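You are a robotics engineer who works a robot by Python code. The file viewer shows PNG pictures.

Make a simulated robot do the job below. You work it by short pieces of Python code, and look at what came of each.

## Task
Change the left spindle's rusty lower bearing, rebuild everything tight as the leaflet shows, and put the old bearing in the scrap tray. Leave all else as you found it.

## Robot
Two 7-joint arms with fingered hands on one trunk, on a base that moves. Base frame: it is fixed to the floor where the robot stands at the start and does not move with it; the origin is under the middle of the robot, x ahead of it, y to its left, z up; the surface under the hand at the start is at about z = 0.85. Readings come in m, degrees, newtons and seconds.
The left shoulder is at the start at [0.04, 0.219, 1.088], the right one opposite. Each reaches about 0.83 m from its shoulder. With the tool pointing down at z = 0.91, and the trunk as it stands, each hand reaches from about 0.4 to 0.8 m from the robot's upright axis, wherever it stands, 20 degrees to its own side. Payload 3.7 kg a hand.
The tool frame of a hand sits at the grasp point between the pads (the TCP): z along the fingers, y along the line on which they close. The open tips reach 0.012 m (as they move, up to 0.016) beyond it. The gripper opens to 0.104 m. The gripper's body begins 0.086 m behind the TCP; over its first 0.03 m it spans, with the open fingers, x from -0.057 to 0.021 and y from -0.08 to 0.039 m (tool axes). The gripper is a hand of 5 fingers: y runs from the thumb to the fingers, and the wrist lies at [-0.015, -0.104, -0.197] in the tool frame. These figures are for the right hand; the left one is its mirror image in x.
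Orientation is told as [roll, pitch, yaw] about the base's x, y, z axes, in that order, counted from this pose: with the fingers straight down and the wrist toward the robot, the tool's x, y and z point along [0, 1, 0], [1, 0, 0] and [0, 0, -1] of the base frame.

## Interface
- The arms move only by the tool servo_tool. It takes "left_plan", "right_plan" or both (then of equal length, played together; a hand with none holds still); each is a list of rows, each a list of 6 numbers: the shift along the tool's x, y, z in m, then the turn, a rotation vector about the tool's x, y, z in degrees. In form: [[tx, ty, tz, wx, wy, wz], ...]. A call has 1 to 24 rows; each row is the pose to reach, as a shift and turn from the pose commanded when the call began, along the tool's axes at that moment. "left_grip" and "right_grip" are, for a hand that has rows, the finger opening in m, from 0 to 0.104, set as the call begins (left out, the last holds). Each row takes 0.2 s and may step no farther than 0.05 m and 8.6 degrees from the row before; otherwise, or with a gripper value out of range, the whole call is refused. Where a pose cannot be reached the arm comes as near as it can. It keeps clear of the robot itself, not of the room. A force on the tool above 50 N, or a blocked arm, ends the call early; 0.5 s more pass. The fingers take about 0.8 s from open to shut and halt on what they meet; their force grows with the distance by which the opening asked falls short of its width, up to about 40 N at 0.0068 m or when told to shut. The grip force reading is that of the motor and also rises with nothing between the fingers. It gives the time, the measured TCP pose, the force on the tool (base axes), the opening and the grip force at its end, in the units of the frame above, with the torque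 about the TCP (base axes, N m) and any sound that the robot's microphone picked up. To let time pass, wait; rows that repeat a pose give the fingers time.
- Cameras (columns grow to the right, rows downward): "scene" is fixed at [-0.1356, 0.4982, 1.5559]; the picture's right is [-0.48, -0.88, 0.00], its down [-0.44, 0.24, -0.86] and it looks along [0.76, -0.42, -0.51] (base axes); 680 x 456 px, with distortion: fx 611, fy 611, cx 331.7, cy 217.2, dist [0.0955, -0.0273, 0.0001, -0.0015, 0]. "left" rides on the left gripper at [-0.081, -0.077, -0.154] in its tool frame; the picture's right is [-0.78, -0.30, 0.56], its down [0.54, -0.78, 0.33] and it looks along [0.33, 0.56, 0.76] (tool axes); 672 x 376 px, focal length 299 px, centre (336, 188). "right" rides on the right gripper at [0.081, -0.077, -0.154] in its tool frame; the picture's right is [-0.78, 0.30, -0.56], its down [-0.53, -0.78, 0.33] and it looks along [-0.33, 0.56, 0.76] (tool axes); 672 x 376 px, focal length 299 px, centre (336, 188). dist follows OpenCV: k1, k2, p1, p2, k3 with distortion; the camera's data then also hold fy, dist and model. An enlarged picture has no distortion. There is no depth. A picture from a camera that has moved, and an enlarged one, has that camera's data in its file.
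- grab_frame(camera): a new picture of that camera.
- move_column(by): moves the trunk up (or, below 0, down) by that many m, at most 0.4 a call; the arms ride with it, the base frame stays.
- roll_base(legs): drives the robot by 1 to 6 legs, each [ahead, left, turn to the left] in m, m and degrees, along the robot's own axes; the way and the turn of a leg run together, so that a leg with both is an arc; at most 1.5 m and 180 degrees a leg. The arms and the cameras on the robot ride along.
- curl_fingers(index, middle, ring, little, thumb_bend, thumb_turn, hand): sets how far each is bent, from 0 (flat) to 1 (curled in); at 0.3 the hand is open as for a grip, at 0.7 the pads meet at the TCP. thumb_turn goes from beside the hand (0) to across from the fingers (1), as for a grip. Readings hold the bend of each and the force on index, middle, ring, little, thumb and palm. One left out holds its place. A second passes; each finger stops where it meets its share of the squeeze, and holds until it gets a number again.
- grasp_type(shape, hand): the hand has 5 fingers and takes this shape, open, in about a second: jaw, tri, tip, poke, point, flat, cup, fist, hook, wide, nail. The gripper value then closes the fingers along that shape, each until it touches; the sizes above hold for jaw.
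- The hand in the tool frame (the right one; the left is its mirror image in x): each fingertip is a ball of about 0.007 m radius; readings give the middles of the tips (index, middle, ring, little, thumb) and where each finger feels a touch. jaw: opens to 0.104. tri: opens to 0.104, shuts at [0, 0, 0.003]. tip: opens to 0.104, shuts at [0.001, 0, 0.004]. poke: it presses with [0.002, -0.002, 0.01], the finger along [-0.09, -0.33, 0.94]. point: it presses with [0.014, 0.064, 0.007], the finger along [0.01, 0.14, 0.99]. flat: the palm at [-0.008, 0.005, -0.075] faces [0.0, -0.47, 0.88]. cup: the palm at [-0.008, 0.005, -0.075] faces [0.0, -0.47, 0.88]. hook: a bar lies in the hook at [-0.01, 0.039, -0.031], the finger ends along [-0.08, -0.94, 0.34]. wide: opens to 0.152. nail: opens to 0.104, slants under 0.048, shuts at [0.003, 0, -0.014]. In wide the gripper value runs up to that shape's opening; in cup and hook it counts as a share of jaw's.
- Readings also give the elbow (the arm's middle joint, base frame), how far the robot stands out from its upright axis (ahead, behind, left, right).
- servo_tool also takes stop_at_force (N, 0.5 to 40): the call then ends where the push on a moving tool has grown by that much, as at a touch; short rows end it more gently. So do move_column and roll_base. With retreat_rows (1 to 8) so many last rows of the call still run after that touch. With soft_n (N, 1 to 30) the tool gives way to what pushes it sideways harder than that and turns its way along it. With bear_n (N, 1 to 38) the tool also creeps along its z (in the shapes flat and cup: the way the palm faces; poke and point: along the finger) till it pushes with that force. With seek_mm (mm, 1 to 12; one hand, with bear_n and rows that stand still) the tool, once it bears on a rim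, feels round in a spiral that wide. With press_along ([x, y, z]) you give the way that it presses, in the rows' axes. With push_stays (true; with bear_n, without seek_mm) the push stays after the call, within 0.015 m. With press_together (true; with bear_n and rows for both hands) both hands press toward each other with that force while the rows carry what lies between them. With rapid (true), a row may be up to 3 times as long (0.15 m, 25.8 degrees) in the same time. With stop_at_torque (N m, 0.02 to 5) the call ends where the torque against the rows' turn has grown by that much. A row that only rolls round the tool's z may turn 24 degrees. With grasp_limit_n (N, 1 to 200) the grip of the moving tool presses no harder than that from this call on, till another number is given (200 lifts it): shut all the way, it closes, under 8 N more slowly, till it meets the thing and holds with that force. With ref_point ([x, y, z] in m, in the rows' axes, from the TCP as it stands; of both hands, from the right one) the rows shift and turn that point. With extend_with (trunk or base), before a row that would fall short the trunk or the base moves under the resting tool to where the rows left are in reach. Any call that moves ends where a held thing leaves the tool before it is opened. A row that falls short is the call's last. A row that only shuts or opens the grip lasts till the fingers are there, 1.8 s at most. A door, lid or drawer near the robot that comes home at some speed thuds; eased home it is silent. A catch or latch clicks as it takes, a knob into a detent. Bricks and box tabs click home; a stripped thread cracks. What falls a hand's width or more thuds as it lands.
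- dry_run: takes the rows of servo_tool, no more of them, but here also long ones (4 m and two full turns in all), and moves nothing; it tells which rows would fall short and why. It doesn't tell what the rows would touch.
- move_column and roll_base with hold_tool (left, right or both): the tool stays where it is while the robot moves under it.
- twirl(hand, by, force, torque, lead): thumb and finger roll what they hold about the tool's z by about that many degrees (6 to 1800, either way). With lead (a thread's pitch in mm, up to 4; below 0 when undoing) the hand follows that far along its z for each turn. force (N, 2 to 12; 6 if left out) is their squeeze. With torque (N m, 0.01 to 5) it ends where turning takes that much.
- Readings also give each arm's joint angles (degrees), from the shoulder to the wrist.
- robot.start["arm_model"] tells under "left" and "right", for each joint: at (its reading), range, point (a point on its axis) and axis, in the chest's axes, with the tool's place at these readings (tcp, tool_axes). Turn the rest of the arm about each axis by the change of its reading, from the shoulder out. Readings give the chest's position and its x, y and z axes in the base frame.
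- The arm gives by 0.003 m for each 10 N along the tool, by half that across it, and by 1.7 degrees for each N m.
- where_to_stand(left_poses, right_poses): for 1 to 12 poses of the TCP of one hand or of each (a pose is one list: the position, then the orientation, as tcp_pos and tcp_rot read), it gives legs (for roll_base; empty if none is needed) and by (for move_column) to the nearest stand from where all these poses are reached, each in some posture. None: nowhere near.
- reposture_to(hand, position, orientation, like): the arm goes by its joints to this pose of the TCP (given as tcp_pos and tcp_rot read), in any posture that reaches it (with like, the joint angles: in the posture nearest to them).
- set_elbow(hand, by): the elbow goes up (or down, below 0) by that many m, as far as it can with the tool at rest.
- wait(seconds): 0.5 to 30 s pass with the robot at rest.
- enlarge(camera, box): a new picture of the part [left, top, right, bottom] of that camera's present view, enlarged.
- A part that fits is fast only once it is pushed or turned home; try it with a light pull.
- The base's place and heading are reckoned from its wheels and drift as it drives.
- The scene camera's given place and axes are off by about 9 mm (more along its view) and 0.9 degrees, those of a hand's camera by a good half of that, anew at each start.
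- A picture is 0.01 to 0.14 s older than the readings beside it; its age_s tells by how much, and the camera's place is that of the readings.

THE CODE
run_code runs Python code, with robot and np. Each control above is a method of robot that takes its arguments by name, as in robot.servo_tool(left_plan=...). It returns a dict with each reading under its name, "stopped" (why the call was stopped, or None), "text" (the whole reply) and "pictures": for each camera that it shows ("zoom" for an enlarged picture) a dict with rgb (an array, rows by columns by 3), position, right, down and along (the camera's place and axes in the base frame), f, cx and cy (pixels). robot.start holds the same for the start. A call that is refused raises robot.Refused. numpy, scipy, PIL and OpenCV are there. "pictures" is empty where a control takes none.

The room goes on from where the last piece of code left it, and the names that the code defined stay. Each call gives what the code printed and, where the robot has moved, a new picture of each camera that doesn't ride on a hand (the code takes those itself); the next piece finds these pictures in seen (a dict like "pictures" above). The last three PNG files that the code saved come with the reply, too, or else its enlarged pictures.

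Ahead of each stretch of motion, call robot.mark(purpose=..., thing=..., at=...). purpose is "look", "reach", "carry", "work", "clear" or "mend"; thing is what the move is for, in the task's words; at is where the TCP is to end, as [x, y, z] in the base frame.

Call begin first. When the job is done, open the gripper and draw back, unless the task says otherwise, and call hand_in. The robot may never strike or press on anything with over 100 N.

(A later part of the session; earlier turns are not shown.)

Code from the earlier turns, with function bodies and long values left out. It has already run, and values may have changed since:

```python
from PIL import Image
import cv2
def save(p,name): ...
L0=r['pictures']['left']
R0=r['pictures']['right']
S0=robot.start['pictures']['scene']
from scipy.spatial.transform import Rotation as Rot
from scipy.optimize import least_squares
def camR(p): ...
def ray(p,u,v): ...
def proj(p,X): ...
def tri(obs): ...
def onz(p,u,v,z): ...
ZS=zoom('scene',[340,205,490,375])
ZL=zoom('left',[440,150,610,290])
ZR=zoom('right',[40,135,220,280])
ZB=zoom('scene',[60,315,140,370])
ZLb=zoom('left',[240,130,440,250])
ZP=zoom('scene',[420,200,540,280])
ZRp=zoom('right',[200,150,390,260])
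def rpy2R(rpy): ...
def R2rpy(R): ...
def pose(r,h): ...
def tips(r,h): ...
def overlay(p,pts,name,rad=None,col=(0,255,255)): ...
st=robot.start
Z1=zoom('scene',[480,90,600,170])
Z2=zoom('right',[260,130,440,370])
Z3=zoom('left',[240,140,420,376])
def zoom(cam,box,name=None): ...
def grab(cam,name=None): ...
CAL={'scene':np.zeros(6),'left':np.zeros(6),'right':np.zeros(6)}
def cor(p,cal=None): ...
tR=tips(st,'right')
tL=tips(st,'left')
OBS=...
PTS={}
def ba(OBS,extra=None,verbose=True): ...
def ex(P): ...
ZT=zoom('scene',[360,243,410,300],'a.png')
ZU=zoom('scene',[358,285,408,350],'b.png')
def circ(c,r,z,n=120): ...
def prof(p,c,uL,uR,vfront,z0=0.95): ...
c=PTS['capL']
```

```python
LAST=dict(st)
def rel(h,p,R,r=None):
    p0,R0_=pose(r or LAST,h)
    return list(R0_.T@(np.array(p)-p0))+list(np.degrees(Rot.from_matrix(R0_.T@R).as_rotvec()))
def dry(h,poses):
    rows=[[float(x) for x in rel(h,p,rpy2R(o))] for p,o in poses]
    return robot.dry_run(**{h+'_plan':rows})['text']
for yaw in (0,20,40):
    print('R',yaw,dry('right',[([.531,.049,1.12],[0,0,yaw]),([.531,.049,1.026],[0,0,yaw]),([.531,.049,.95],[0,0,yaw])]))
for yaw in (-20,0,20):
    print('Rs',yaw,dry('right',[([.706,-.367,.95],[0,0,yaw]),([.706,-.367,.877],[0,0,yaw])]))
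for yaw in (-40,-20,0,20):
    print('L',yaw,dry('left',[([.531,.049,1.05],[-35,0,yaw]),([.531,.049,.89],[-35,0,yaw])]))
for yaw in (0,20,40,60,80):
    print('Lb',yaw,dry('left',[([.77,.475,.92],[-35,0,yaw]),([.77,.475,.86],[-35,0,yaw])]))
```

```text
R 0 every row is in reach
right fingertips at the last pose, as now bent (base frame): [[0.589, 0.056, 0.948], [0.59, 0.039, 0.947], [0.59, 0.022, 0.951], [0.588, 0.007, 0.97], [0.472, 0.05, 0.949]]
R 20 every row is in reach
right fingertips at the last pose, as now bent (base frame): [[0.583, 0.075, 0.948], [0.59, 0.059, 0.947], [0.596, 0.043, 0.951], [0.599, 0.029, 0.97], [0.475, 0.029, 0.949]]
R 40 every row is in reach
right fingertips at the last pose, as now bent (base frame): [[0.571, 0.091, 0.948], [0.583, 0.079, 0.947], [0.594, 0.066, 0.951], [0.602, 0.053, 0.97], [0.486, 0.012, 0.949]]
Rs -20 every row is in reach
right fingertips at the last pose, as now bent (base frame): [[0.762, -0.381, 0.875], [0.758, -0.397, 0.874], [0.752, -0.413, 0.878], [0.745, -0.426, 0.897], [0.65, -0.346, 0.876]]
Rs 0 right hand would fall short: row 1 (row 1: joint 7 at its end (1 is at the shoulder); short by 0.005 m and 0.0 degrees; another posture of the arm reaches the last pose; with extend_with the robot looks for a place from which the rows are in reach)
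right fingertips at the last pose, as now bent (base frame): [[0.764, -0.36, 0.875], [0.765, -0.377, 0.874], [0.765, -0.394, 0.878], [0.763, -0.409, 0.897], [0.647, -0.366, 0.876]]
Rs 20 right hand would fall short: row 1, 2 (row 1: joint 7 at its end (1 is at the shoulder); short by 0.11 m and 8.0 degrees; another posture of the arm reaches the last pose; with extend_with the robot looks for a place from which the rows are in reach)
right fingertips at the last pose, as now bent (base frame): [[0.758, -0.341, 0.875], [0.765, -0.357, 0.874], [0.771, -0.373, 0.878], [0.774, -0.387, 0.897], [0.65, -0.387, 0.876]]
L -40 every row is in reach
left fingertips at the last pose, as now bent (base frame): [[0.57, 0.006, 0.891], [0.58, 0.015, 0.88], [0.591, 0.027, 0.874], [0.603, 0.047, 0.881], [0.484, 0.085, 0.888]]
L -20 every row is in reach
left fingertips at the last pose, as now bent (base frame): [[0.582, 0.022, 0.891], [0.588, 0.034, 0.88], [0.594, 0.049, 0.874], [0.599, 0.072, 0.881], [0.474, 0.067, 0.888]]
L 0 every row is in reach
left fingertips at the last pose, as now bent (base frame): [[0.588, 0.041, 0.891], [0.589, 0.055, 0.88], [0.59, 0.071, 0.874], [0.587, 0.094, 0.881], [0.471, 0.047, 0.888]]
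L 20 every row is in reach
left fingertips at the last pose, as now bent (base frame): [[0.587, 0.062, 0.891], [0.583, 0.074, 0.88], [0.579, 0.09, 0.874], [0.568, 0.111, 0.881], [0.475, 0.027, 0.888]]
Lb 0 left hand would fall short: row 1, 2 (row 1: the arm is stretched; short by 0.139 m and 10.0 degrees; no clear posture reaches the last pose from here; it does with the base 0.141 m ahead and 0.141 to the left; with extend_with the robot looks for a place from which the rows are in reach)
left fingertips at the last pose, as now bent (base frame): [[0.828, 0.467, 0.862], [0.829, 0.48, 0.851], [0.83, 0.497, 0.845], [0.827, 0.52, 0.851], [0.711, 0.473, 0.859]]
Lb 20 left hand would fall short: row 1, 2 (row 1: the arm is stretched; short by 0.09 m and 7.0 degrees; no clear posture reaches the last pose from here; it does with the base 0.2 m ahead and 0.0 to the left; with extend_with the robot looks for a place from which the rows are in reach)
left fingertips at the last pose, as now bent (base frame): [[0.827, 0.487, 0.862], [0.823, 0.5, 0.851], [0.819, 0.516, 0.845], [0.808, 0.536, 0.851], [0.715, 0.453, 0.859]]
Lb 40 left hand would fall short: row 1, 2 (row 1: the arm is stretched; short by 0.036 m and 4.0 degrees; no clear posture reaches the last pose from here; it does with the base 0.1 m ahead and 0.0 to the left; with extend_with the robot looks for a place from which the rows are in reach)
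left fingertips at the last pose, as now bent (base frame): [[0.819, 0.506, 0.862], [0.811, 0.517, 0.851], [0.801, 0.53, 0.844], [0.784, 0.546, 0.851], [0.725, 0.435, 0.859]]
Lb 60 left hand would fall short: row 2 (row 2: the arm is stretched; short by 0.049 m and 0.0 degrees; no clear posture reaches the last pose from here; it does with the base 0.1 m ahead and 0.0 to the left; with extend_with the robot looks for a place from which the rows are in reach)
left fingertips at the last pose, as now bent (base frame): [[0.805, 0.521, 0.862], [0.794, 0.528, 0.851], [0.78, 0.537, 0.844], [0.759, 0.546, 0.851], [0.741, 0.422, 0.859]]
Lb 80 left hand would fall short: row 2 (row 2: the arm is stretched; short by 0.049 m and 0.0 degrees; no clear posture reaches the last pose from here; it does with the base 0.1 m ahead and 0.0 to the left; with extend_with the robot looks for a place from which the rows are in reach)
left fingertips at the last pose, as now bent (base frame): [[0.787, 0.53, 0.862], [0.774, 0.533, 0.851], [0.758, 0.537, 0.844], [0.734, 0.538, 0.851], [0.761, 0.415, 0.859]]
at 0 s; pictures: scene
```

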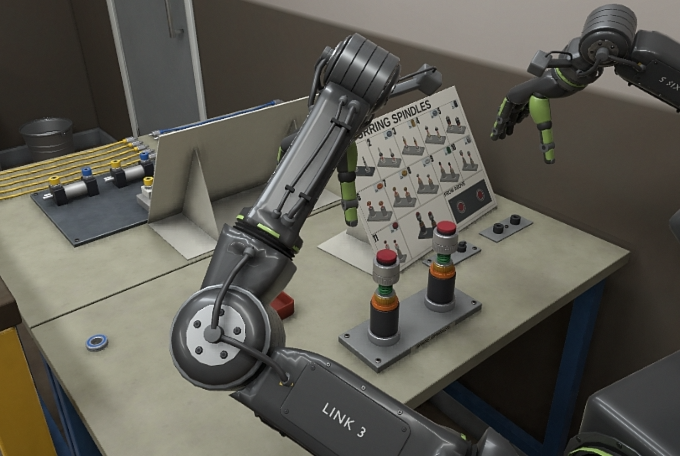

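```python
AM=st['arm_model']
def fk(h,q,full=False):
    m=AM[h]; R=np.eye(3); t=np.zeros(3); pts=[]; axs=[]
    for a,p,q0,qi in zip(m['axis'],m['point'],m['at'],q):
        a=np.array(a)/np.linalg.norm(a); p=np.array(p); pts.append(R@p+t); axs.append(R@a)
        Ri=Rot.from_rotvec(a*np.radians(qi-q0)).as_matrix()
        t=R@(p-Ri@p)+t; R=R@Ri
    P=R@np.array(m['tcp'])+t; T=R@np.array(m['tool_axes']).T
    return (P,T,np.array(pts),np.array(axs)) if full else (P,T)
def ik(h,p,R,chest,q0,w=0.0005):
    rg=np.array(AM[h]['range']); q0=np.clip(q0,rg[:,0]+1.1,rg[:,1]-1.1)
    def f(q):
        P,T=fk(h,q); return np.r_[(P+chest-p)*100,Rot.from_matrix(T@R.T).as_rotvec()*30,(q-q0)*w]
    s=least_squares(f,q0,bounds=(rg[:,0]+1,rg[:,1]-1),max_nfev=60)
    return s.x,np.linalg.norm(s.fun[:3])*10,np.degrees(np.linalg.norm(s.fun[3:6])/30)
qR=np.array(st['right_joint angles']); qL=np.array(st['left_joint angles'])
for dx,dz in [(0.0,0),(0.06,0),(0.09,0),(0.09,0.06),(0.12,0.0)]:
    ch=np.array([0.0016+dx,0,1.0869+dz]); print('--- dx,dz',dx,dz)
    for h,q,p,o in [('right',qR,[.531,.049,1.08],[0,0,30]),('right',qR,[.531,.049,.95],[0,0,30]),('right',qR,[.706,-.367,.877],[0,0,-10]),('right',qR,[.674,-.193,.87],[0,0,0]),
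                    ('left',qL,[.531,.049,1.05],[-30,0,0]),('left',qL,[.531,.049,.89],[-30,0,0]),('left',qL,[.77,.475,.86],[-30,0,30]),('left',qL,[.77,.475,.86],[-30,0,50])]:
        x,e1,e2=ik(h,np.array(p),rpy2R(o),ch,q); print(h,p,o,np.round(x),round(e1,1),round(e2,1),'elbow',np.round(fk(h,x,True)[2][3]+ch,2))
print(robot.where_to_stand(left_poses=[[.531,.049,1.05,-30,0,0],[.531,.049,.89,-30,0,0],[.77,.475,.86,-30,0,40]],right_poses=[[.531,.049,1.08,0,0,30],[.706,-.367,.877,0,0,-10]])['text'])
Z=zoom('scene',[380,260,680,456],'a.png')
```

```text
--- dx,dz 0.0 0
right [0.531, 0.049, 1.08] [0, 0, 30] [ 110.   14.  -83.   80.  -96.   76. -140.] 0.0 0.0 elbow [ 0.33 -0.27  1.2 ]
right [0.531, 0.049, 0.95] [0, 0, 30] [  98.   17.  -89.   90. -109.   67. -132.] 0.0 0.0 elbow [ 0.35 -0.29  1.13]
right [0.706, -0.367, 0.877] [0, 0, -10] [  89.   36.  -91.   44. -103.   54. -157.] 0.0 0.0 elbow [ 0.31 -0.39  1.08]
right [0.674, -0.193, 0.87] [0, 0, 0] [  90.   31.  -94.   67. -113.   58. -136.] 0.0 0.0 elbow [ 0.32 -0.36  1.09]
left [0.531, 0.049, 1.05] [-30, 0, 0] [ 82.  34. -54. 103.  66. -81.  72.] 0.0 0.0 elbow [0.31 0.38 1.06]
left [0.531, 0.049, 0.89] [-30, 0, 0] [ 68.  40. -68. 108.  52. -62.  77.] 0.0 0.0 elbow [0.28 0.41 1.  ]
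left [0.77, 0.475, 0.86] [-30, 0, 30] [ 80.  29. -39.   8.  69. -43.   6.] 36.2 4.0 elbow [0.32 0.36 1.05]
left [0.77, 0.475, 0.86] [-30, 0, 50] [ 81.  26. -49.   8.  55. -39.  39.] 16.4 1.6 elbow [0.33 0.34 1.05]
--- dx,dz 0.06 0
right [0.531, 0.049, 1.08] [0, 0, 30] [ 112.   17.  -82.   94.  -96.   78. -129.] 0.0 0.0 elbow [ 0.38 -0.29  1.21]
right [0.531, 0.049, 0.95] [0, 0, 30] [ 109.   19. -101.  104. -106.   61. -117.] 0.0 0.0 elbow [ 0.39 -0.3   1.18]
right [0.706, -0.367, 0.877] [0, 0, -10] [  91.   50.  -94.   70. -110.   56. -142.] 0.0 0.0 elbow [ 0.32 -0.45  1.09]
right [0.674, -0.193, 0.87] [0, 0, 0] [  90.   40.  -95.   87. -119.   62. -125.] 0.0 0.0 elbow [ 0.36 -0.41  1.09]
left [0.531, 0.049, 1.05] [-30, 0, 0] [ 81.  38. -53. 117.  67. -86.  81.] 0.0 0.0 elbow [0.36 0.4  1.06]
left [0.531, 0.049, 0.89] [-30, 0, 0] [ 66.  44. -68. 121.  48. -66.  86.] 0.0 0.0 elbow [0.32 0.43 1.  ]
left [0.77, 0.475, 0.86] [-30, 0, 30] [ 76.  37. -49.  20.  80. -49.  10.] 0.0 0.0 elbow [0.36 0.4  1.04]
left [0.77, 0.475, 0.86] [-30, 0, 50] [ 70.  45. -57.  46.  55. -48.  61.] 0.0 0.0 elbow [0.33 0.43 1.02]
--- dx,dz 0.09 0
right [0.531, 0.049, 1.08] [0, 0, 30] [ 113.   18.  -81.  100.  -95.   80. -124.] 0.0 0.0 elbow [ 0.41 -0.3   1.21]
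right [0.531, 0.049, 0.95] [0, 0, 30] [ 106.   20.  -96.  110. -110.   67. -113.] 0.0 0.0 elbow [ 0.42 -0.31  1.17]
right [0.706, -0.367, 0.877] [0, 0, -10] [  91.   55.  -94.   80. -113.   57. -138.] 0.0 0.0 elbow [ 0.33 -0.47  1.09]
right [0.674, -0.193, 0.87] [0, 0, 0] [  91.   44.  -95.   95. -121.   64. -120.] 0.0 0.0 elbow [ 0.37 -0.42  1.09]
left [0.531, 0.049, 1.05] [-30, 0, 0] [ 81.  39. -52. 123.  68. -88.  86.] 0.0 0.0 elbow [0.38 0.41 1.06]
left [0.531, 0.049, 0.89] [-30, 0, 0] [ 64.  46. -68. 128.  45. -69.  89.] 0.0 0.0 elbow [0.34 0.43 0.99]
left [0.77, 0.475, 0.86] [-30, 0, 30] [ 66.  48. -48.  43.  76. -50.  24.] 0.0 0.0 elbow [0.34 0.44 1.01]
left [0.77, 0.475, 0.86] [-30, 0, 50] [ 64.  51. -54.  59.  52. -51.  67.] 0.0 0.0 elbow [0.32 0.46 1.01]
--- dx,dz 0.09 0.06
right [0.531, 0.049, 1.08] [0, 0, 30] [ 112.   20.  -90.  106. -100.   72. -119.] 0.0 0.0 elbow [ 0.41 -0.31  1.26]
right [0.531, 0.049, 0.95] [0, 0, 30] [ 103.   19. -104.  111. -118.   61. -106.] 0.0 0.0 elbow [ 0.43 -0.3   1.21]
right [0.706, -0.367, 0.877] [0, 0, -10] [  85.   54.  -96.   78. -117.   51. -134.] 0.0 0.0 elbow [ 0.33 -0.46  1.13]
right [0.674, -0.193, 0.87] [0, 0, 0] [  84.   43.  -96.   93. -128.   59. -117.] 0.0 0.0 elbow [ 0.37 -0.42  1.12]
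left [0.531, 0.049, 1.05] [-30, 0, 0] [ 72.  42. -55. 127.  60. -83.  86.] 0.0 0.0 elbow [0.37 0.42 1.08]
left [0.531, 0.049, 0.89] [-30, 0, 0] [ 56.  46. -72. 125.  36. -63.  90.] 0.0 0.0 elbow [0.33 0.44 1.02]
left [0.77, 0.475, 0.86] [-30, 0, 30] [ 62.  44. -47.  37.  79. -44.  18.] 0.0 0.0 elbow [0.35 0.43 1.05]
left [0.77, 0.475, 0.86] [-30, 0, 50] [ 59.  49. -55.  54.  51. -44.  68.] 0.0 0.0 elbow [0.33 0.45 1.04]
--- dx,dz 0.12 0.0
right [0.531, 0.049, 1.08] [0, 0, 30] [ 115.   19.  -81.  106.  -94.   81. -119.] 0.0 0.0 elbow [ 0.44 -0.3   1.22]
right [0.531, 0.049, 0.95] [0, 0, 30] [ 109.   20.  -98.  116. -110.   67. -106.] 0.0 0.0 elbow [ 0.45 -0.31  1.19]
right [0.706, -0.367, 0.877] [0, 0, -10] [  92.   60.  -95.   89. -115.   59. -134.] 0.0 0.0 elbow [ 0.33 -0.48  1.09]
right [0.674, -0.193, 0.87] [0, 0, 0] [  91.   47.  -95.  103. -123.   67. -116.] 0.0 0.0 elbow [ 0.39 -0.44  1.09]
left [0.531, 0.049, 1.05] [-30, 0, 0] [ 81.  40. -51. 129.  69. -91.  91.] 0.0 0.0 elbow [0.41 0.41 1.06]
left [0.531, 0.049, 0.89] [-30, 0, 0] [ 61.  47. -66. 134.  43. -73.  93.] 0.0 0.0 elbow [0.36 0.44 0.98]
left [0.77, 0.475, 0.86] [-30, 0, 30] [ 61.  55. -49.  56.  77. -49.  32.] 0.0 0.0 elbow [0.33 0.47 1.01]
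left [0.77, 0.475, 0.86] [-30, 0, 50] [ 58.  57. -50.  69.  50. -53.  72.] 0.0 0.0 elbow [0.32 0.48 1.  ]
legs: [[0.15, 0.075, 0.0]]
by: 0.0
at 0 s; pictures: scene, a.png
```

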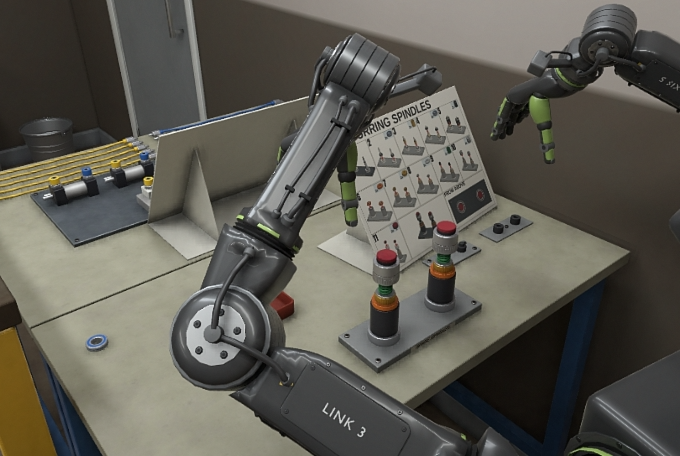

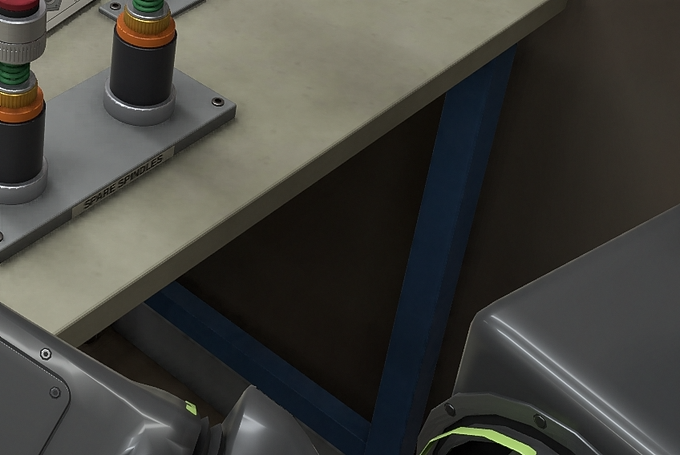

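```python
def upd(r,show=None):
    LAST.update({k:v for k,v in r.items() if k not in('pictures',)})
    if show:
        for h in ([show] if show!='both' else ['left','right']):
            print(h,'t',r.get('time_s'),'pos',r.get(h+'_tcp_pos'),'rot',r.get(h+'_tcp_rot'),'F',r.get(h+'_wrist_force'),'T',r.get(h+'_torque'),'open',r.get(h+'_opening'),'grip',r.get(h+'_grasp_force'),'ff',r.get(h+'_finger forces'))
    if r.get('stopped'): print('STOPPED:',r['stopped'])
    known={'stopped','text','pictures'}|set(st.keys())
    ex_={k:v for k,v in r.items() if k not in known}
    if ex_: print('extra',ex_)
    return r
robot.mark(purpose='reach',thing='red cap of the left spindle',at=[0.531,0.049,1.028])
r=upd(robot.roll_base(legs=[[0.08,0,0]])); print(r['text'])
r=upd(robot.grasp_type(shape='tip',hand='right')); print(r['right_fingertips'],r['right_bend'],r['right_opening'])
L1=grab('left','a.png'); R1=grab('right','b.png')
```

```text
time_s: 1.7
left_tcp_pos: [0.5763, 0.171, 1.1776]
left_tcp_rot: [0.0, 0.2, 0.0]
left_wrist_force: [-0.1, -0.1, -0.1]
left_torque: [0.01, 0.0, 0.03]
left_opening: 0.1036
left_grasp_force: 0.0
left_shape: jaw
left_bend: [0.3, 0.3, 0.3, 0.3, 0.3, 0.97]
left_finger forces: [0.1, 0.0, 0.1, 0.1, 0.0, 0.0]
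left_fingertips: [[-0.0061, 0.0582, 0.0026], [0.0118, 0.0589, 0.0041], [0.028, 0.0604, -0.0004], [0.0435, 0.0566, -0.0188], [-0.0004, -0.0592, 0.0015]]
left_joint angles: [108.2, 34.8, -58.3, 91.9, 74.4, -110.5, 50.0]
left_elbow: [0.3727, 0.3869, 1.1848]
right_tcp_pos: [0.6251, -0.2248, 1.1486]
right_tcp_rot: [0.0, 0.1, 0.0]
right_wrist_force: [0.8, -0.1, 0.4]
right_torque: [0.0, 0.0, 0.01]
right_opening: 0.1036
right_grasp_force: 0.0
right_shape: jaw
right_bend: [0.3, 0.3, 0.3, 0.3, 0.3, 0.97]
right_finger forces: [0.1, 0.0, 0.0, 0.1, 0.0, 0.1]
right_fingertips: [[0.0052, 0.0576, 0.0025], [-0.0114, 0.0585, 0.0039], [-0.0284, 0.0588, 0.0005], [-0.0431, 0.0573, -0.0194], [-0.0002, -0.0586, 0.0024]]
right_joint angles: [119.1, 43.1, -83.9, 85.4, -95.8, 90.2, -138.0]
right_elbow: [0.3337, -0.42, 1.2074]
trunk travel left (down, up): [-0.325, 0.146]
robot x, y, heading: [0.0824, 0.0025, 0.1]
stands out: [0.622, 0.386, 0.464, 0.491]
chest position: [0.083, -0.0004, 1.0874]
chest axes: [[1.0, -0.0005, -0.0026], [0.0005, 1.0, 0.0003], [0.0026, -0.0003, 1.0]]
[[0.0002, 0.0584, 0.0026], [-0.0089, -0.0046, -0.0428], [-0.0257, -0.0069, -0.0496], [-0.037, -0.0087, -0.0553], [-0.0002, -0.0586, 0.0024]] [0.3, 0.9, 0.92, 0.93, 0.3, 0.97] 0.1035
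at 3 s; pictures: scene, a.png, b.png
```

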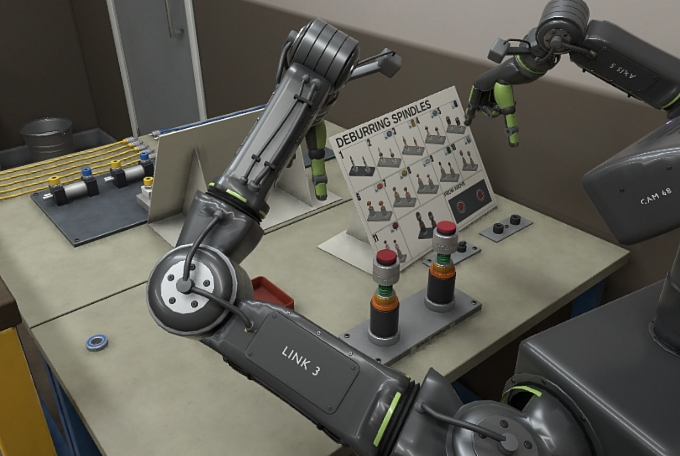

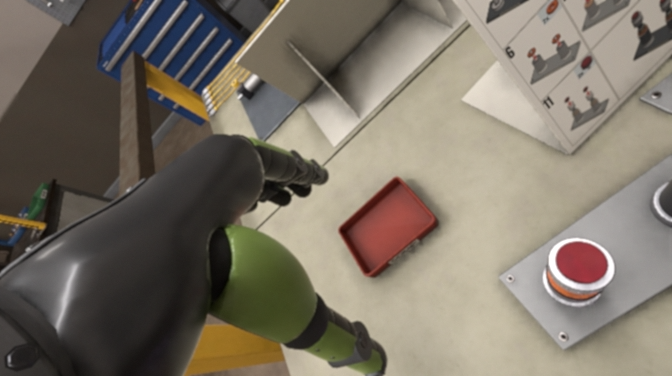

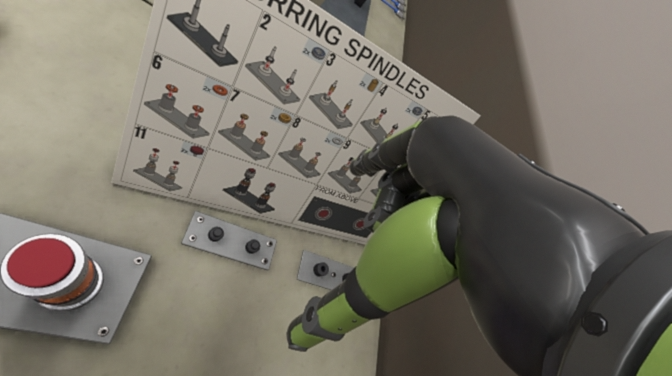

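```python
def big(Z,name,k=2):
    im=Image.fromarray(np.asarray(Z['rgb']).astype(np.uint8)); im.resize((im.width*k,im.height*k),Image.LANCZOS).save(name)
Za=zoom('right',[150,0,260,70],'a.png')
Zb=zoom('scene',[335,140,395,180],'b.png')
Zc=zoom('scene',[452,146,486,178],'c.png')
```

```text
at 3 s; pictures: a.png, b.png, c.png
```

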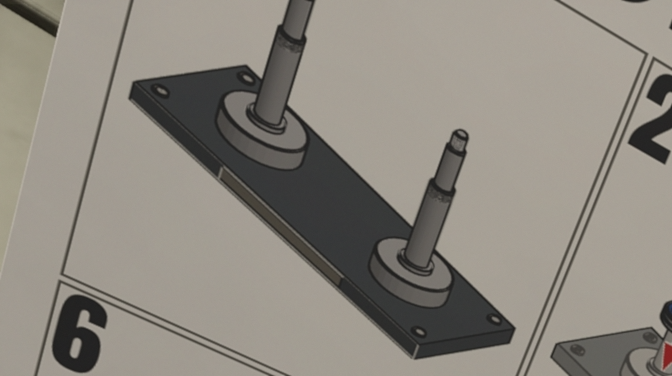

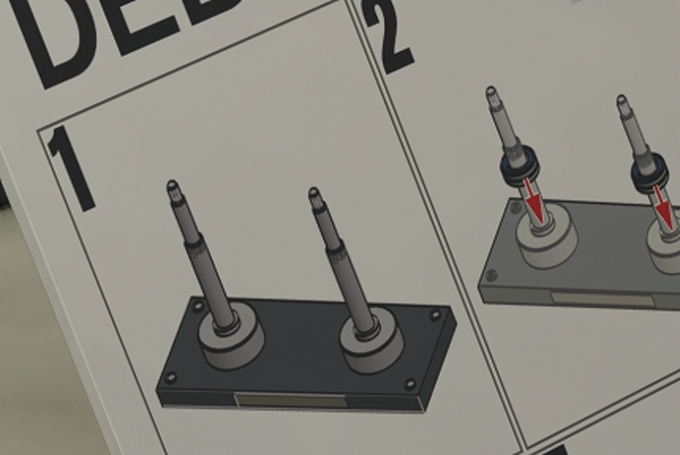

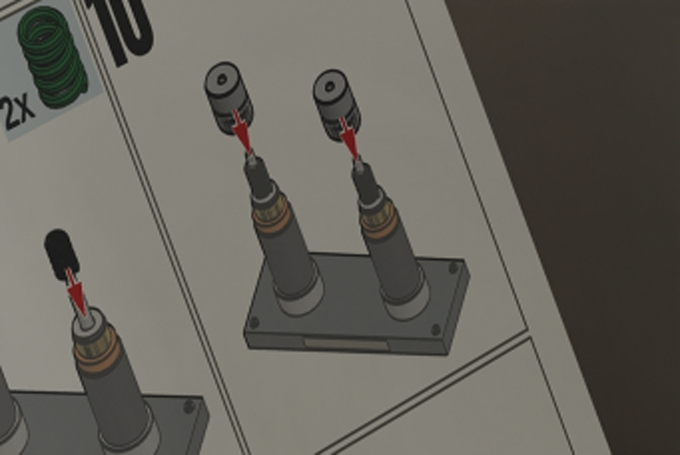

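```python
def zat(cam,X,ref,half=0.03,name=None):
    q=cor(ref); u,v=proj(q,X)[0]; d=(X-q['position'])@q['along']; H,W=ref['rgb'].shape[:2]
    hv=max(half*q['f']/d,H/12); hu=hv*W/H
    l=np.clip(u-hu,0,W-2*hu); t=np.clip(v-hv,0,H-2*hv)
    return zoom(cam,[l,t,l+2*hu,t+2*hv],name)
def inview(ref,X,m=8):
    q=cor(ref); u,v=proj(q,X)[0]; H,W=ref['rgb'].shape[:2]; return (X-q['position'])@q['along']>0 and m<u<W-m and m<v<H-m
def find_screw(Z,X,win=0.006):
    q=cor(Z); u,v=proj(q,X)[0]; d=(X-q['position'])@q['along']; s=q['f']/d
    g=cv2.cvtColor(np.asarray(Z['rgb']).astype(np.uint8),cv2.COLOR_RGB2GRAY).astype(np.float32)
    dog=cv2.GaussianBlur(g,(0,0),0.0012*s)-cv2.GaussianBlur(g,(0,0),0.003*s)
    yy,xx=np.mgrid[:g.shape[0],:g.shape[1]]; m=(xx-u)**2+(yy-v)**2<(win*s)**2
    i=np.argmin(np.where(m,dog,1e9)); v0,u0=np.unravel_index(i,g.shape)
    m2=(xx-u0)**2+(yy-v0)**2<(0.003*s)**2; w=np.clip(dog.min(where=m2,initial=0)*0.4-dog,0,None)*m2
    return float((w*xx).sum()/w.sum()),float((w*yy).sum()/w.sum())
def hullres(q,pts,c,r,z0,z1):
    P=np.r_[proj(q,circ(c,r,z0,180)),proj(q,circ(c,r,z1,180))].astype(np.float32); H=cv2.convexHull(P)
    return np.array([cv2.pointPolygonTest(H,(float(a),float(b)),True) for a,b in pts])
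def find_cap(Z,X):
    q=cor(Z); im=np.asarray(Z['rgb']).astype(np.float32); im=cv2.GaussianBlur(im,(0,0),1)
    m=((im[...,0]>1.8*im[...,1])&(im[...,0]>45)&(im[...,2]>0.75*im[...,1])).astype(np.uint8)
    n,lab,stt,cen=cv2.connectedComponentsWithStats(m); u,v=proj(q,X)[0]
    k=1+np.argmin([np.hypot(*(cen[i]-[u,v]))+1e4*(stt[i,4]<500) for i in range(1,n)])
    cs=max(cv2.findContours((lab==k).astype(np.uint8),cv2.RETR_EXTERNAL,cv2.CHAIN_APPROX_NONE)[0],key=len)[::6,0].astype(float)
    s=least_squares(lambda x:hullres(q,cs,x[:2],x[2],X[2]-0.0005,X[2]-0.005),[X[0],X[1],0.016],x_scale=.001,diff_step=None,jac=lambda x:np.array([(hullres(q,cs,(x+e)[:2],(x+e)[2],X[2]-0.0005,X[2]-0.005)-hullres(q,cs,(x-e)[:2],(x-e)[2],X[2]-0.0005,X[2]-0.005))/2e-4 for e in np.eye(3)*1e-4]).T,loss='soft_l1')
    uv=proj(q,np.r_[s.x[:2],X[2]])[0]; return float(uv[0]),float(uv[1]),s.x[2],np.sqrt(np.mean(s.fun**2))
def montage(items,name,sz=220,cols=4):
    tiles=[]
    for Z,u,v,lab,half in items:
        im=np.asarray(Z['rgb']).astype(np.uint8); k=sz/(2*half)
        M=np.array([[k,0,sz/2-k*u],[0,k,sz/2-k*v]]); t=cv2.warpAffine(im,M,(sz,sz),flags=cv2.INTER_CUBIC)
        cv2.drawMarker(t,(sz//2,sz//2),(0,255,255),cv2.MARKER_CROSS,12,1); cv2.putText(t,lab,(3,14),0,0.45,(255,255,0),1); tiles.append(t)
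    while len(tiles)%cols: tiles.append(np.zeros((sz,sz,3),np.uint8))
    Image.fromarray(np.vstack([np.hstack(tiles[i:i+cols]) for i in range(0,len(tiles),cols)])).save(name)
PTS['sFR']=PTS['sNR']+PTS['sFL']-PTS['sNL']
PTS['ps3']=onz(cor(ZRp),87,145,0.856); PTS['ps4']=onz(cor(ZRp),317,180,0.856); PTS['ss']=onz(cor(ZRp),512,289,0.854)
def collect(cam,ref,names):
    out=[];it=[]
    for n in names:
        X=PTS[n]
        if not inview(ref,X): print(n,'not in view'); continue
        Z=zat(cam,X,ref,0.03 if n.startswith('cap') else 0.015); q=cor(Z); s=q['f']/((X-q['position'])@q['along'])
        if n.startswith('cap'):
            u,v,r_,e=find_cap(Z,X); print(cam,n,'r',round(r_*1000,2),'rms',round(e,2)); half=0.025*s
        else: u,v=find_screw(Z,X); half=0.012*s
        out.append((Z,u,v,n,max(1.0,0.0003*s))); it.append((Z,u,v,cam[0]+':'+n,half))
    return out,it
S1=grab('scene')
o1,i1=collect('left',L1,['capL','sFL','sNL','ps2'])
o2,i2=collect('right',R1,['capR','sFR','sNR','ps1','ps2','ps3','ps4','ss'])
o3,i3=collect('scene',S1,['capL','capR','sFL','sNL','sNR','ps1','ps2','ss'])
montage(i1+i2+i3,'a.png',cols=5)
```

```text
left capL r 15.79 rms 0.52
right capR r 15.63 rms 0.69
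scene capL r 15.79 rms 0.6
scene capR r 15.86 rms 0.62
at 3 s; pictures: a.png
```

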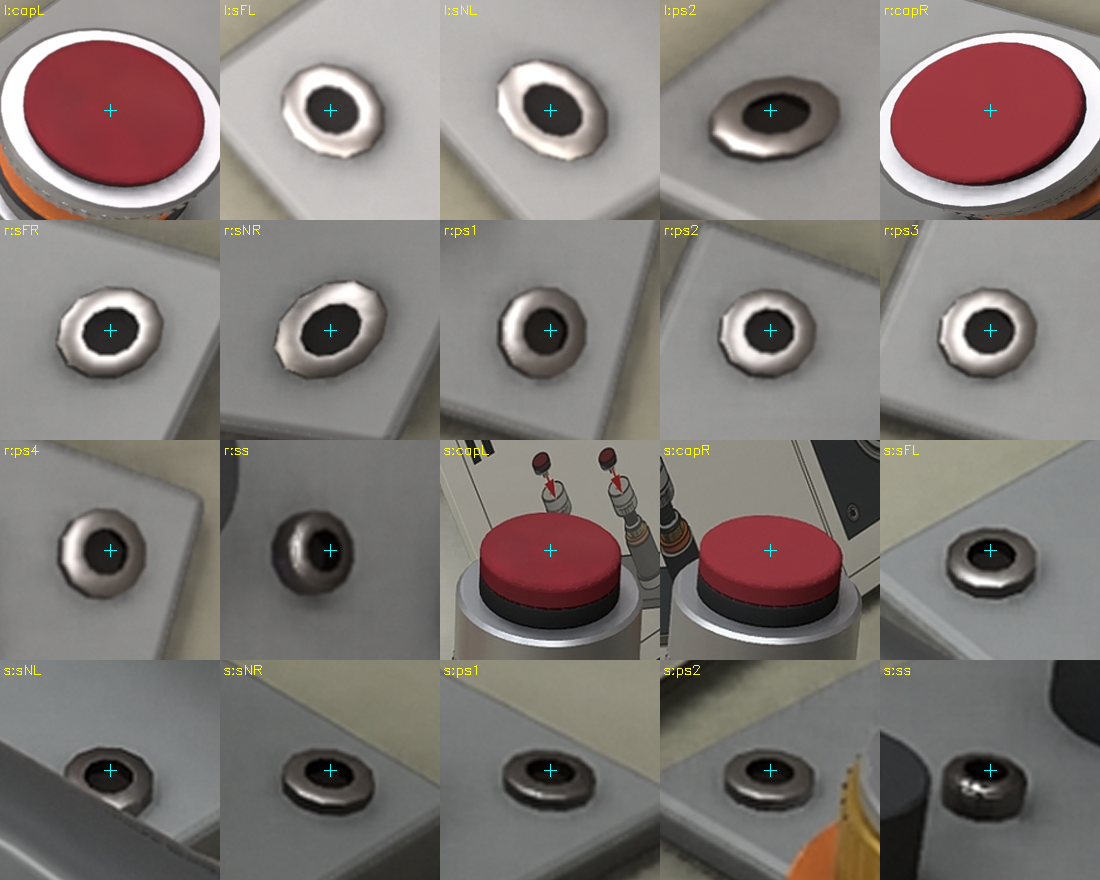

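```python
from scipy.spatial.transform import Slerp
from scipy.interpolate import CubicSpline
def path(h,wps,n=None,v=0.035,w=6.0,blend=0.03):
    """smooth path through waypoints [(pos,rpy or R)], rounded corners, eased at both ends -> list of (p,R)"""
    p0,R0_=pose(LAST,h)
    P=[p0]+[np.array(a,float) for a,_ in wps]; Rs=[R0_]+[(rpy2R(o) if np.ndim(o)==1 else np.array(o)) for _,o in wps]
    seg=[max(np.linalg.norm(P[i+1]-P[i])/v,np.degrees(Rot.from_matrix(Rs[i].T@Rs[i+1]).magnitude())/w,1e-3) for i in range(len(wps))]
    s=np.r_[0,np.cumsum(seg)]; T=s[-1]
    if n is None: n=int(min(24,max(2,np.ceil(T*1.25+1))))
    tt=np.linspace(0,1,401); a=min(0.5,2.0/n); vel=np.minimum(1,np.minimum(tt,1-tt)/a+0.08); cs=np.r_[0,np.cumsum((vel[1:]+vel[:-1])/2)]; cs/=cs[-1]
    ss=np.interp(np.arange(1,n+1)/n,tt,cs)*T
    P=np.array(P); sl=Slerp(s,Rot.from_matrix(Rs)); out=[]
    for x in ss:
        b=min(blend/v,x,T-x); xs=np.linspace(x-b,x+b,9)
        out.append((np.array([np.interp(xs,s,P[:,k]).mean() for k in range(3)]),sl(min(x,T)).as_matrix()))
    return out
def rows(h,pl): return [[round(float(x),5) for x in rel(h,p,R)] for p,R in pl]
def go(h,wps,grip=None,n=None,v=0.035,w=6.0,blend=0.03,hold=0,show=True,check=True,**kw):
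    pl=path(h,wps,n,v,w,blend); pl+= [pl[-1]]*hold; a={h+'_plan':rows(h,pl)}
    if check:
        t=robot.dry_run(**a)['text']
        if not t.startswith('every row'): print('DRY:',t); raise RuntimeError('dry run')
    if grip is not None: a[h+'_grip']=grip
    return upd(robot.servo_tool(**a,**kw),h if show else None)
def go2(wl,wr,gl=None,gr=None,n=None,**kw):
    n=n or max(len(path('left',wl)),len(path('right',wr)))
    a=dict(left_plan=rows('left',path('left',wl,n)),right_plan=rows('right',path('right',wr,n)))
    t=robot.dry_run(**a)['text']
    if not t.startswith('every row'): print('DRY:',t); raise RuntimeError('dry run')
    if gl is not None: a['left_grip']=gl
    if gr is not None: a['right_grip']=gr
    return upd(robot.servo_tool(**a,**kw),'both')
# keep the current fingertips for the scene camera calibration
tR1=tips(LAST,'right'); tL1=tips(LAST,'left')
Zt=zoom('scene',[455,75,535,155]); overlay(cor(Zt),tR1,'c.png',0.007)
robot.mark(purpose='reach',thing='red cap of the left spindle',at=[0.531,0.049,1.028])
r=go2([([0.56,0.27,1.12],[-15,0,-12]),([0.55,0.27,1.03],[-27,0,-25])],[([0.56,-0.03,1.125],[0,0,14]),([0.531,0.049,1.075],[0,0,20])],gr=0.056)
L2=grab('left','a.png'); R2=grab('right','b.png'); print(r['right_fingertips'],r['right_joint angles'],r['left_joint angles'])
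```

```text
left t 6.1 pos [0.5495, 0.2726, 1.0294] rot [-27.0, -0.2, -25.3] F [-0.2, -0.5, 0.2] T [-0.02, -0.05, 0.03] open 0.1036 grip 0.0 ff [0.0, 0.0, 0.0, 0.0, 0.1, 0.0]
right t 6.1 pos [0.5311, 0.0483, 1.0768] rot [-0.1, 0.2, 20.1] F [-0.8, -0.3, -0.2] T [-0.02, 0.01, -0.02] open 0.0551 grip 0.1 ff [0.1, 0.1, 0.0, 0.1, 0.0, 0.1]
extra {"left joints allow a turn about the tool's z of": [90.0, -150.0], "right joints allow a turn about the tool's z of": [100.0, -40.0]}
[[-0.0004, 0.0343, 0.0037], [-0.0089, -0.0041, -0.0475], [-0.0247, -0.0069, -0.0552], [-0.0357, -0.008, -0.0618], [-0.0006, -0.036, 0.0031]] [115.4, 16.3, -83.8, 99.3, -97.1, 83.0, -114.4] [77.4, 68.2, -52.4, 96.7, 109.1, -76.3, 12.8]
at 6 s; pictures: scene, c.png, a.png, b.png
```

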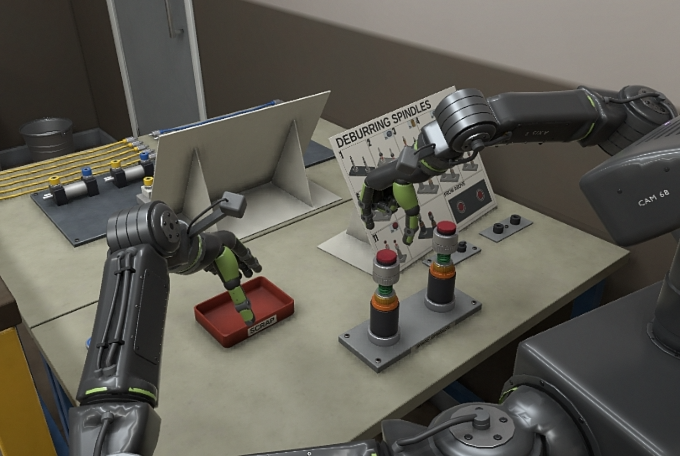

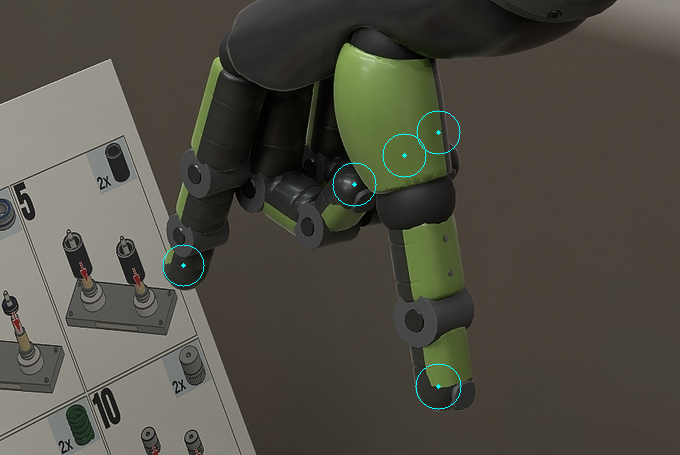

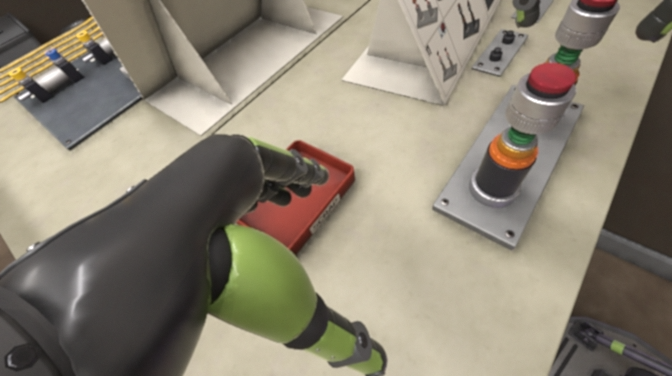

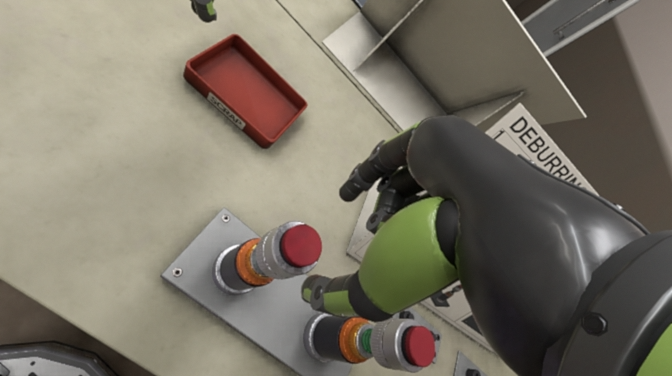

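```python
S2=grab('scene')
o4,i4=collect('left',L2,['capL','sFL','sNL','sNR','ps2','ps3'])
o5,i5=collect('right',R2,['capL','capR','sFL','sNL'])
o6,i6=collect('scene',S2,['sNL'])
montage(i4+i5+i6,'a.png',cols=4)
tR2=tips(LAST,'right'); tL2=tips(LAST,'left')
it=[];TZ=[]
for cam,ref,X,lab in [('scene',S2,tR2[0],'s Ridx'),('scene',S2,tR2[4],'s Rth'),('scene',S2,tL2[0],'s Lidx'),('scene',S2,tL2[4],'s Lth'),('right',R2,tR2[0],'r Ridx'),('right',R2,tR2[4],'r Rth'),('right',R2,tL2[4],'r Lth'),('left',L2,tR2[0],'l Ridx'),('left',L2,tR2[4],'l Rth'),('left',L2,tL2[0],'l Lidx'),('left',L2,tL2[4],'l Lth')]:
    Z=zat(cam,X,ref,0.02); q=cor(Z); s=q['f']/((X-q['position'])@q['along']); u,v=proj(q,X)[0]
    im=np.ascontiguousarray(Z['rgb']).astype(np.uint8); im=(255*(im/255.)**0.6).astype(np.uint8)
    P=cv2.convexHull(proj(q,X+0.007*Rot.random(3000,random_state=0).apply([0,0,1])).astype(np.float32)); cv2.polylines(im,[np.round(P).astype(np.int32)],True,(0,255,255),1)
    it.append((dict(rgb=im),u,v,lab,0.015*s)); TZ.append((Z,X,u,v,0.015*s))
montage(it,'b.png',sz=300,cols=4)
```

```text
left capL r 16.13 rms 1.51
right capL r 15.59 rms 0.58
right capR r 15.66 rms 1.01
at 6 s; pictures: a.png, b.png
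```

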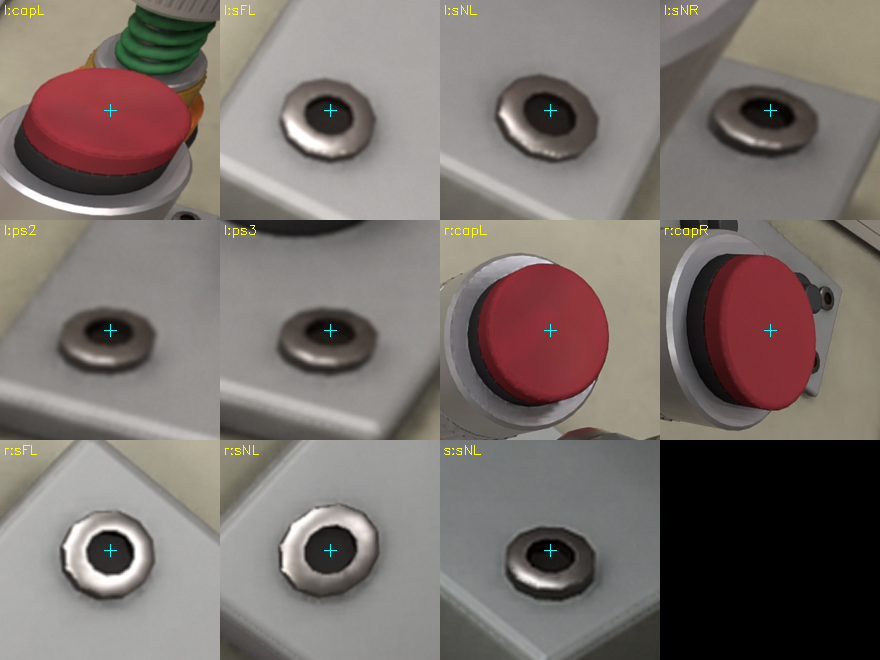

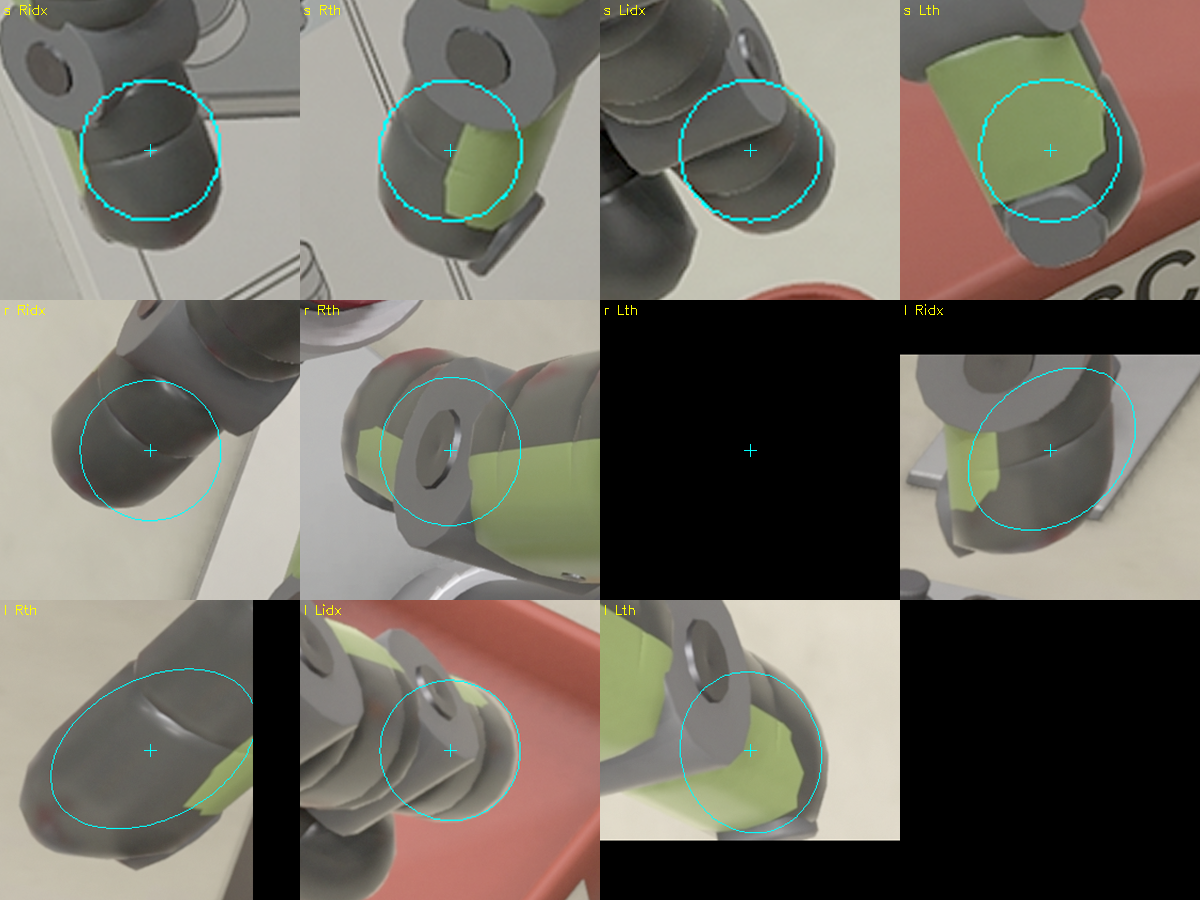

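```python
def gid(p): return (p['cam'],)+tuple(np.round(p['position'],4))
GP={}
def cor2(p,cal=None,gp=None):
    q=cor(p,cal); g=(GP if gp is None else gp).get(gid(p))
    if g is not None:
        q['position']=q['position']+g[:3]; R2=Rot.from_rotvec(g[3:]).as_matrix()@camR(q); q['right'],q['down'],q['along']=R2.T
    return q
OLD={gid(L0),gid(R0)}
def ba2(OBS,extra=None,verbose=True):
    names=sorted({o[3] for o in OBS if isinstance(o[3],str)}); groups=sorted({gid(o[0]) for o in OBS if o[0]['cam']!='scene'})
    x0=np.r_[CAL['scene'],CAL['left'],CAL['right']]
    for n in names: x0=np.r_[x0,PTS[n]]
    k=len(x0)
    for g in groups: x0=np.r_[x0,GP.get(g,np.zeros(6))]
    pre=[]
    for p,u,v,n,s in OBS:
        o,d=ray(p,u,v); dc=camR(p).T@d; pre.append((p['cam'],gid(p),np.array(p['position']),camR(p),dc[:2]/dc[2],s/p['f'],n))
    def unp(x): return {'scene':x[:6],'left':x[6:12],'right':x[12:18]},{n:x[18+3*i:21+3*i] for i,n in enumerate(names)},{g:x[k+6*i:k+6+6*i] for i,g in enumerate(groups)}
    def f(x):
        cal,P,gp=unp(x); res=[];cache={}
        for cam,g,o,R,xy,s,n in pre:
            if g not in cache:
                c=cal[cam]; o2=o+R@c[:3]; R2=R@Rot.from_rotvec(c[3:]).as_matrix()
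                if g in gp: o2=o2+gp[g][:3]; R2=Rot.from_rotvec(gp[g][3:]).as_matrix()@R2
                cache[g]=(o2,R2)
            o2,R2=cache[g]; Y=R2.T@((P[n] if isinstance(n,str) else n)-o2); res+=list((Y[:2]/Y[2]-xy)/s)
        res+=list(cal['scene']/np.r_[.006,.006,.010,[np.radians(.6)]*3])
        for h in('left','right'): res+=list(cal[h]/np.r_[.004,.004,.005,[np.radians(.4)]*3])
        for g in groups: res+=list(gp[g]/(np.r_[.002,.002,.0007,np.radians([.1,.1,.2])] if g in OLD else np.r_[[.0007]*3,[np.radians(.1)]*3]))
        if extra: res+=list(extra(P))
        return np.array(res)
    s=least_squares(f,x0,x_scale=0.01,loss='soft_l1',f_scale=2.0); cal,P,gp=unp(s.x); CAL.update(cal); PTS.update(P); GP.update(gp)
    sd=np.sqrt(np.diag(np.linalg.inv(s.jac.T@s.jac)))
    if verbose:
        for i,(k_,v) in enumerate(cal.items()): print(k_,v[:3]*1000,np.degrees(v[3:]),'sd',np.round(sd[6*i:6*i+3]*1000,1))
        for i,n in enumerate(names): print(n,P[n],np.round(sd[18+3*i:21+3*i]*1000,1))
        for g in groups: print(g[0],np.round(g[1:],3),np.round(gp[g][:3]*1000,1),np.round(np.degrees(gp[g][3:]),2))
        rr=np.abs(s.fun[:2*len(OBS)]).reshape(-1,2).max(1); print('big res',[(OBS[i][0]['cam'],OBS[i][3] if isinstance(OBS[i][3],str) else 'tip',round(rr[i],1)) for i in np.where(rr>2)[0]],'rms',np.sqrt(np.mean(rr**2)))
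OB=[o for o in OBS[:26] if not (o[0]['cam']=='scene' and o[3] in('capL','capR','sFL','sNL','sNR','ps1','ps2'))]+o1+o2+[o for o in o3 if o[3]!='sNL']+o4+o5+o6
def ex2(P): return ex(P)+[(P['sFR'][2]-P['sNL'][2])/.0003,(P['ps3'][2]-P['ps2'][2])/.0003,(P['ps4'][2]-P['ps2'][2])/.0003,(P['ss'][2]-P['sp1'][2]-0.004)/.003]
ba2(OB,ex2)
```

```text
scene [-11.6072   0.1604  -9.9795] [ 0.6471 -0.0656  0.7916] sd [3.8 3.3 4.3]
left [ 2.1752 -3.3137  3.6313] [ 0.3427  0.2015 -0.159 ] sd [2.3 2.4 2.2]
right [-0.4173  6.8233 -2.6157] [-0.0923 -0.0042 -0.2142] sd [2.4 2.3 2. ]
brg [0.7702 0.4729 0.8596] [4.3 2.7 3.7]
capL [0.5313 0.048  1.0285] [2.3 1.6 2.3]
capR [ 0.5554 -0.09    1.0285] [2.4 1.7 2.3]
peg2 [ 0.6842 -0.2481  0.8738] [3.2 2.5 3.1]
ps1 [ 0.6754 -0.2768  0.8571] [2.9 2.3 2.6]
ps2 [ 0.6845 -0.1652  0.8572] [2.8 2.  2.6]
ps3 [ 0.6569 -0.1699  0.8572] [2.8 2.  2.6]
ps4 [ 0.7031 -0.2721  0.8572] [3.  2.3 2.6]
sFL [0.5613 0.1031 0.8659] [2.5 1.7 2.4]
sFR [ 0.6023 -0.1315  0.8658] [2.7 1.9 2.4]
sNL [0.4844 0.0897 0.8658] [2.4 1.7 2.4]
sNR [ 0.5252 -0.145   0.8658] [2.6 1.9 2.4]
sock1 [ 0.7063 -0.3694  0.868 ] [3.6 3.3 3.4]
sock2 [ 0.7166 -0.4285  0.868 ] [3.8 3.7 3.4]
sp1 [ 0.7239 -0.3308  0.8515] [3.5 2.9 3.1]
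sp2 [ 0.6757 -0.3394  0.8514] [3.3 2.9 3.1]
ss [ 0.7108 -0.3991  0.8569] [3.2 3.  3. ]
left [0.418 0.092 1.332] [ 0.8 -0.2  0.1] [-0.   -0.01 -0.  ]
left [0.479 0.304 1.202] [-0.2 -0.   0. ] [-0.04 -0.   -0.02]
left [0.499 0.091 1.332] [ 0.2  0.1 -0.1] [0.02 0.01 0.02]
right [0.431 0.099 1.228] [-0.1 -0.3 -0. ] [-0.03 -0.01 -0.05]
right [ 0.468 -0.146  1.301] [ 1.4 -0.1  0.2] [ 0.   -0.02 -0.1 ]
right [ 0.549 -0.145  1.302] [-0.1  0.1 -0.2] [0.01 0.02 0.08]
big res [] rms 0.27079197141440275
at 6 s; pictures: none, as the robot has not moved
```

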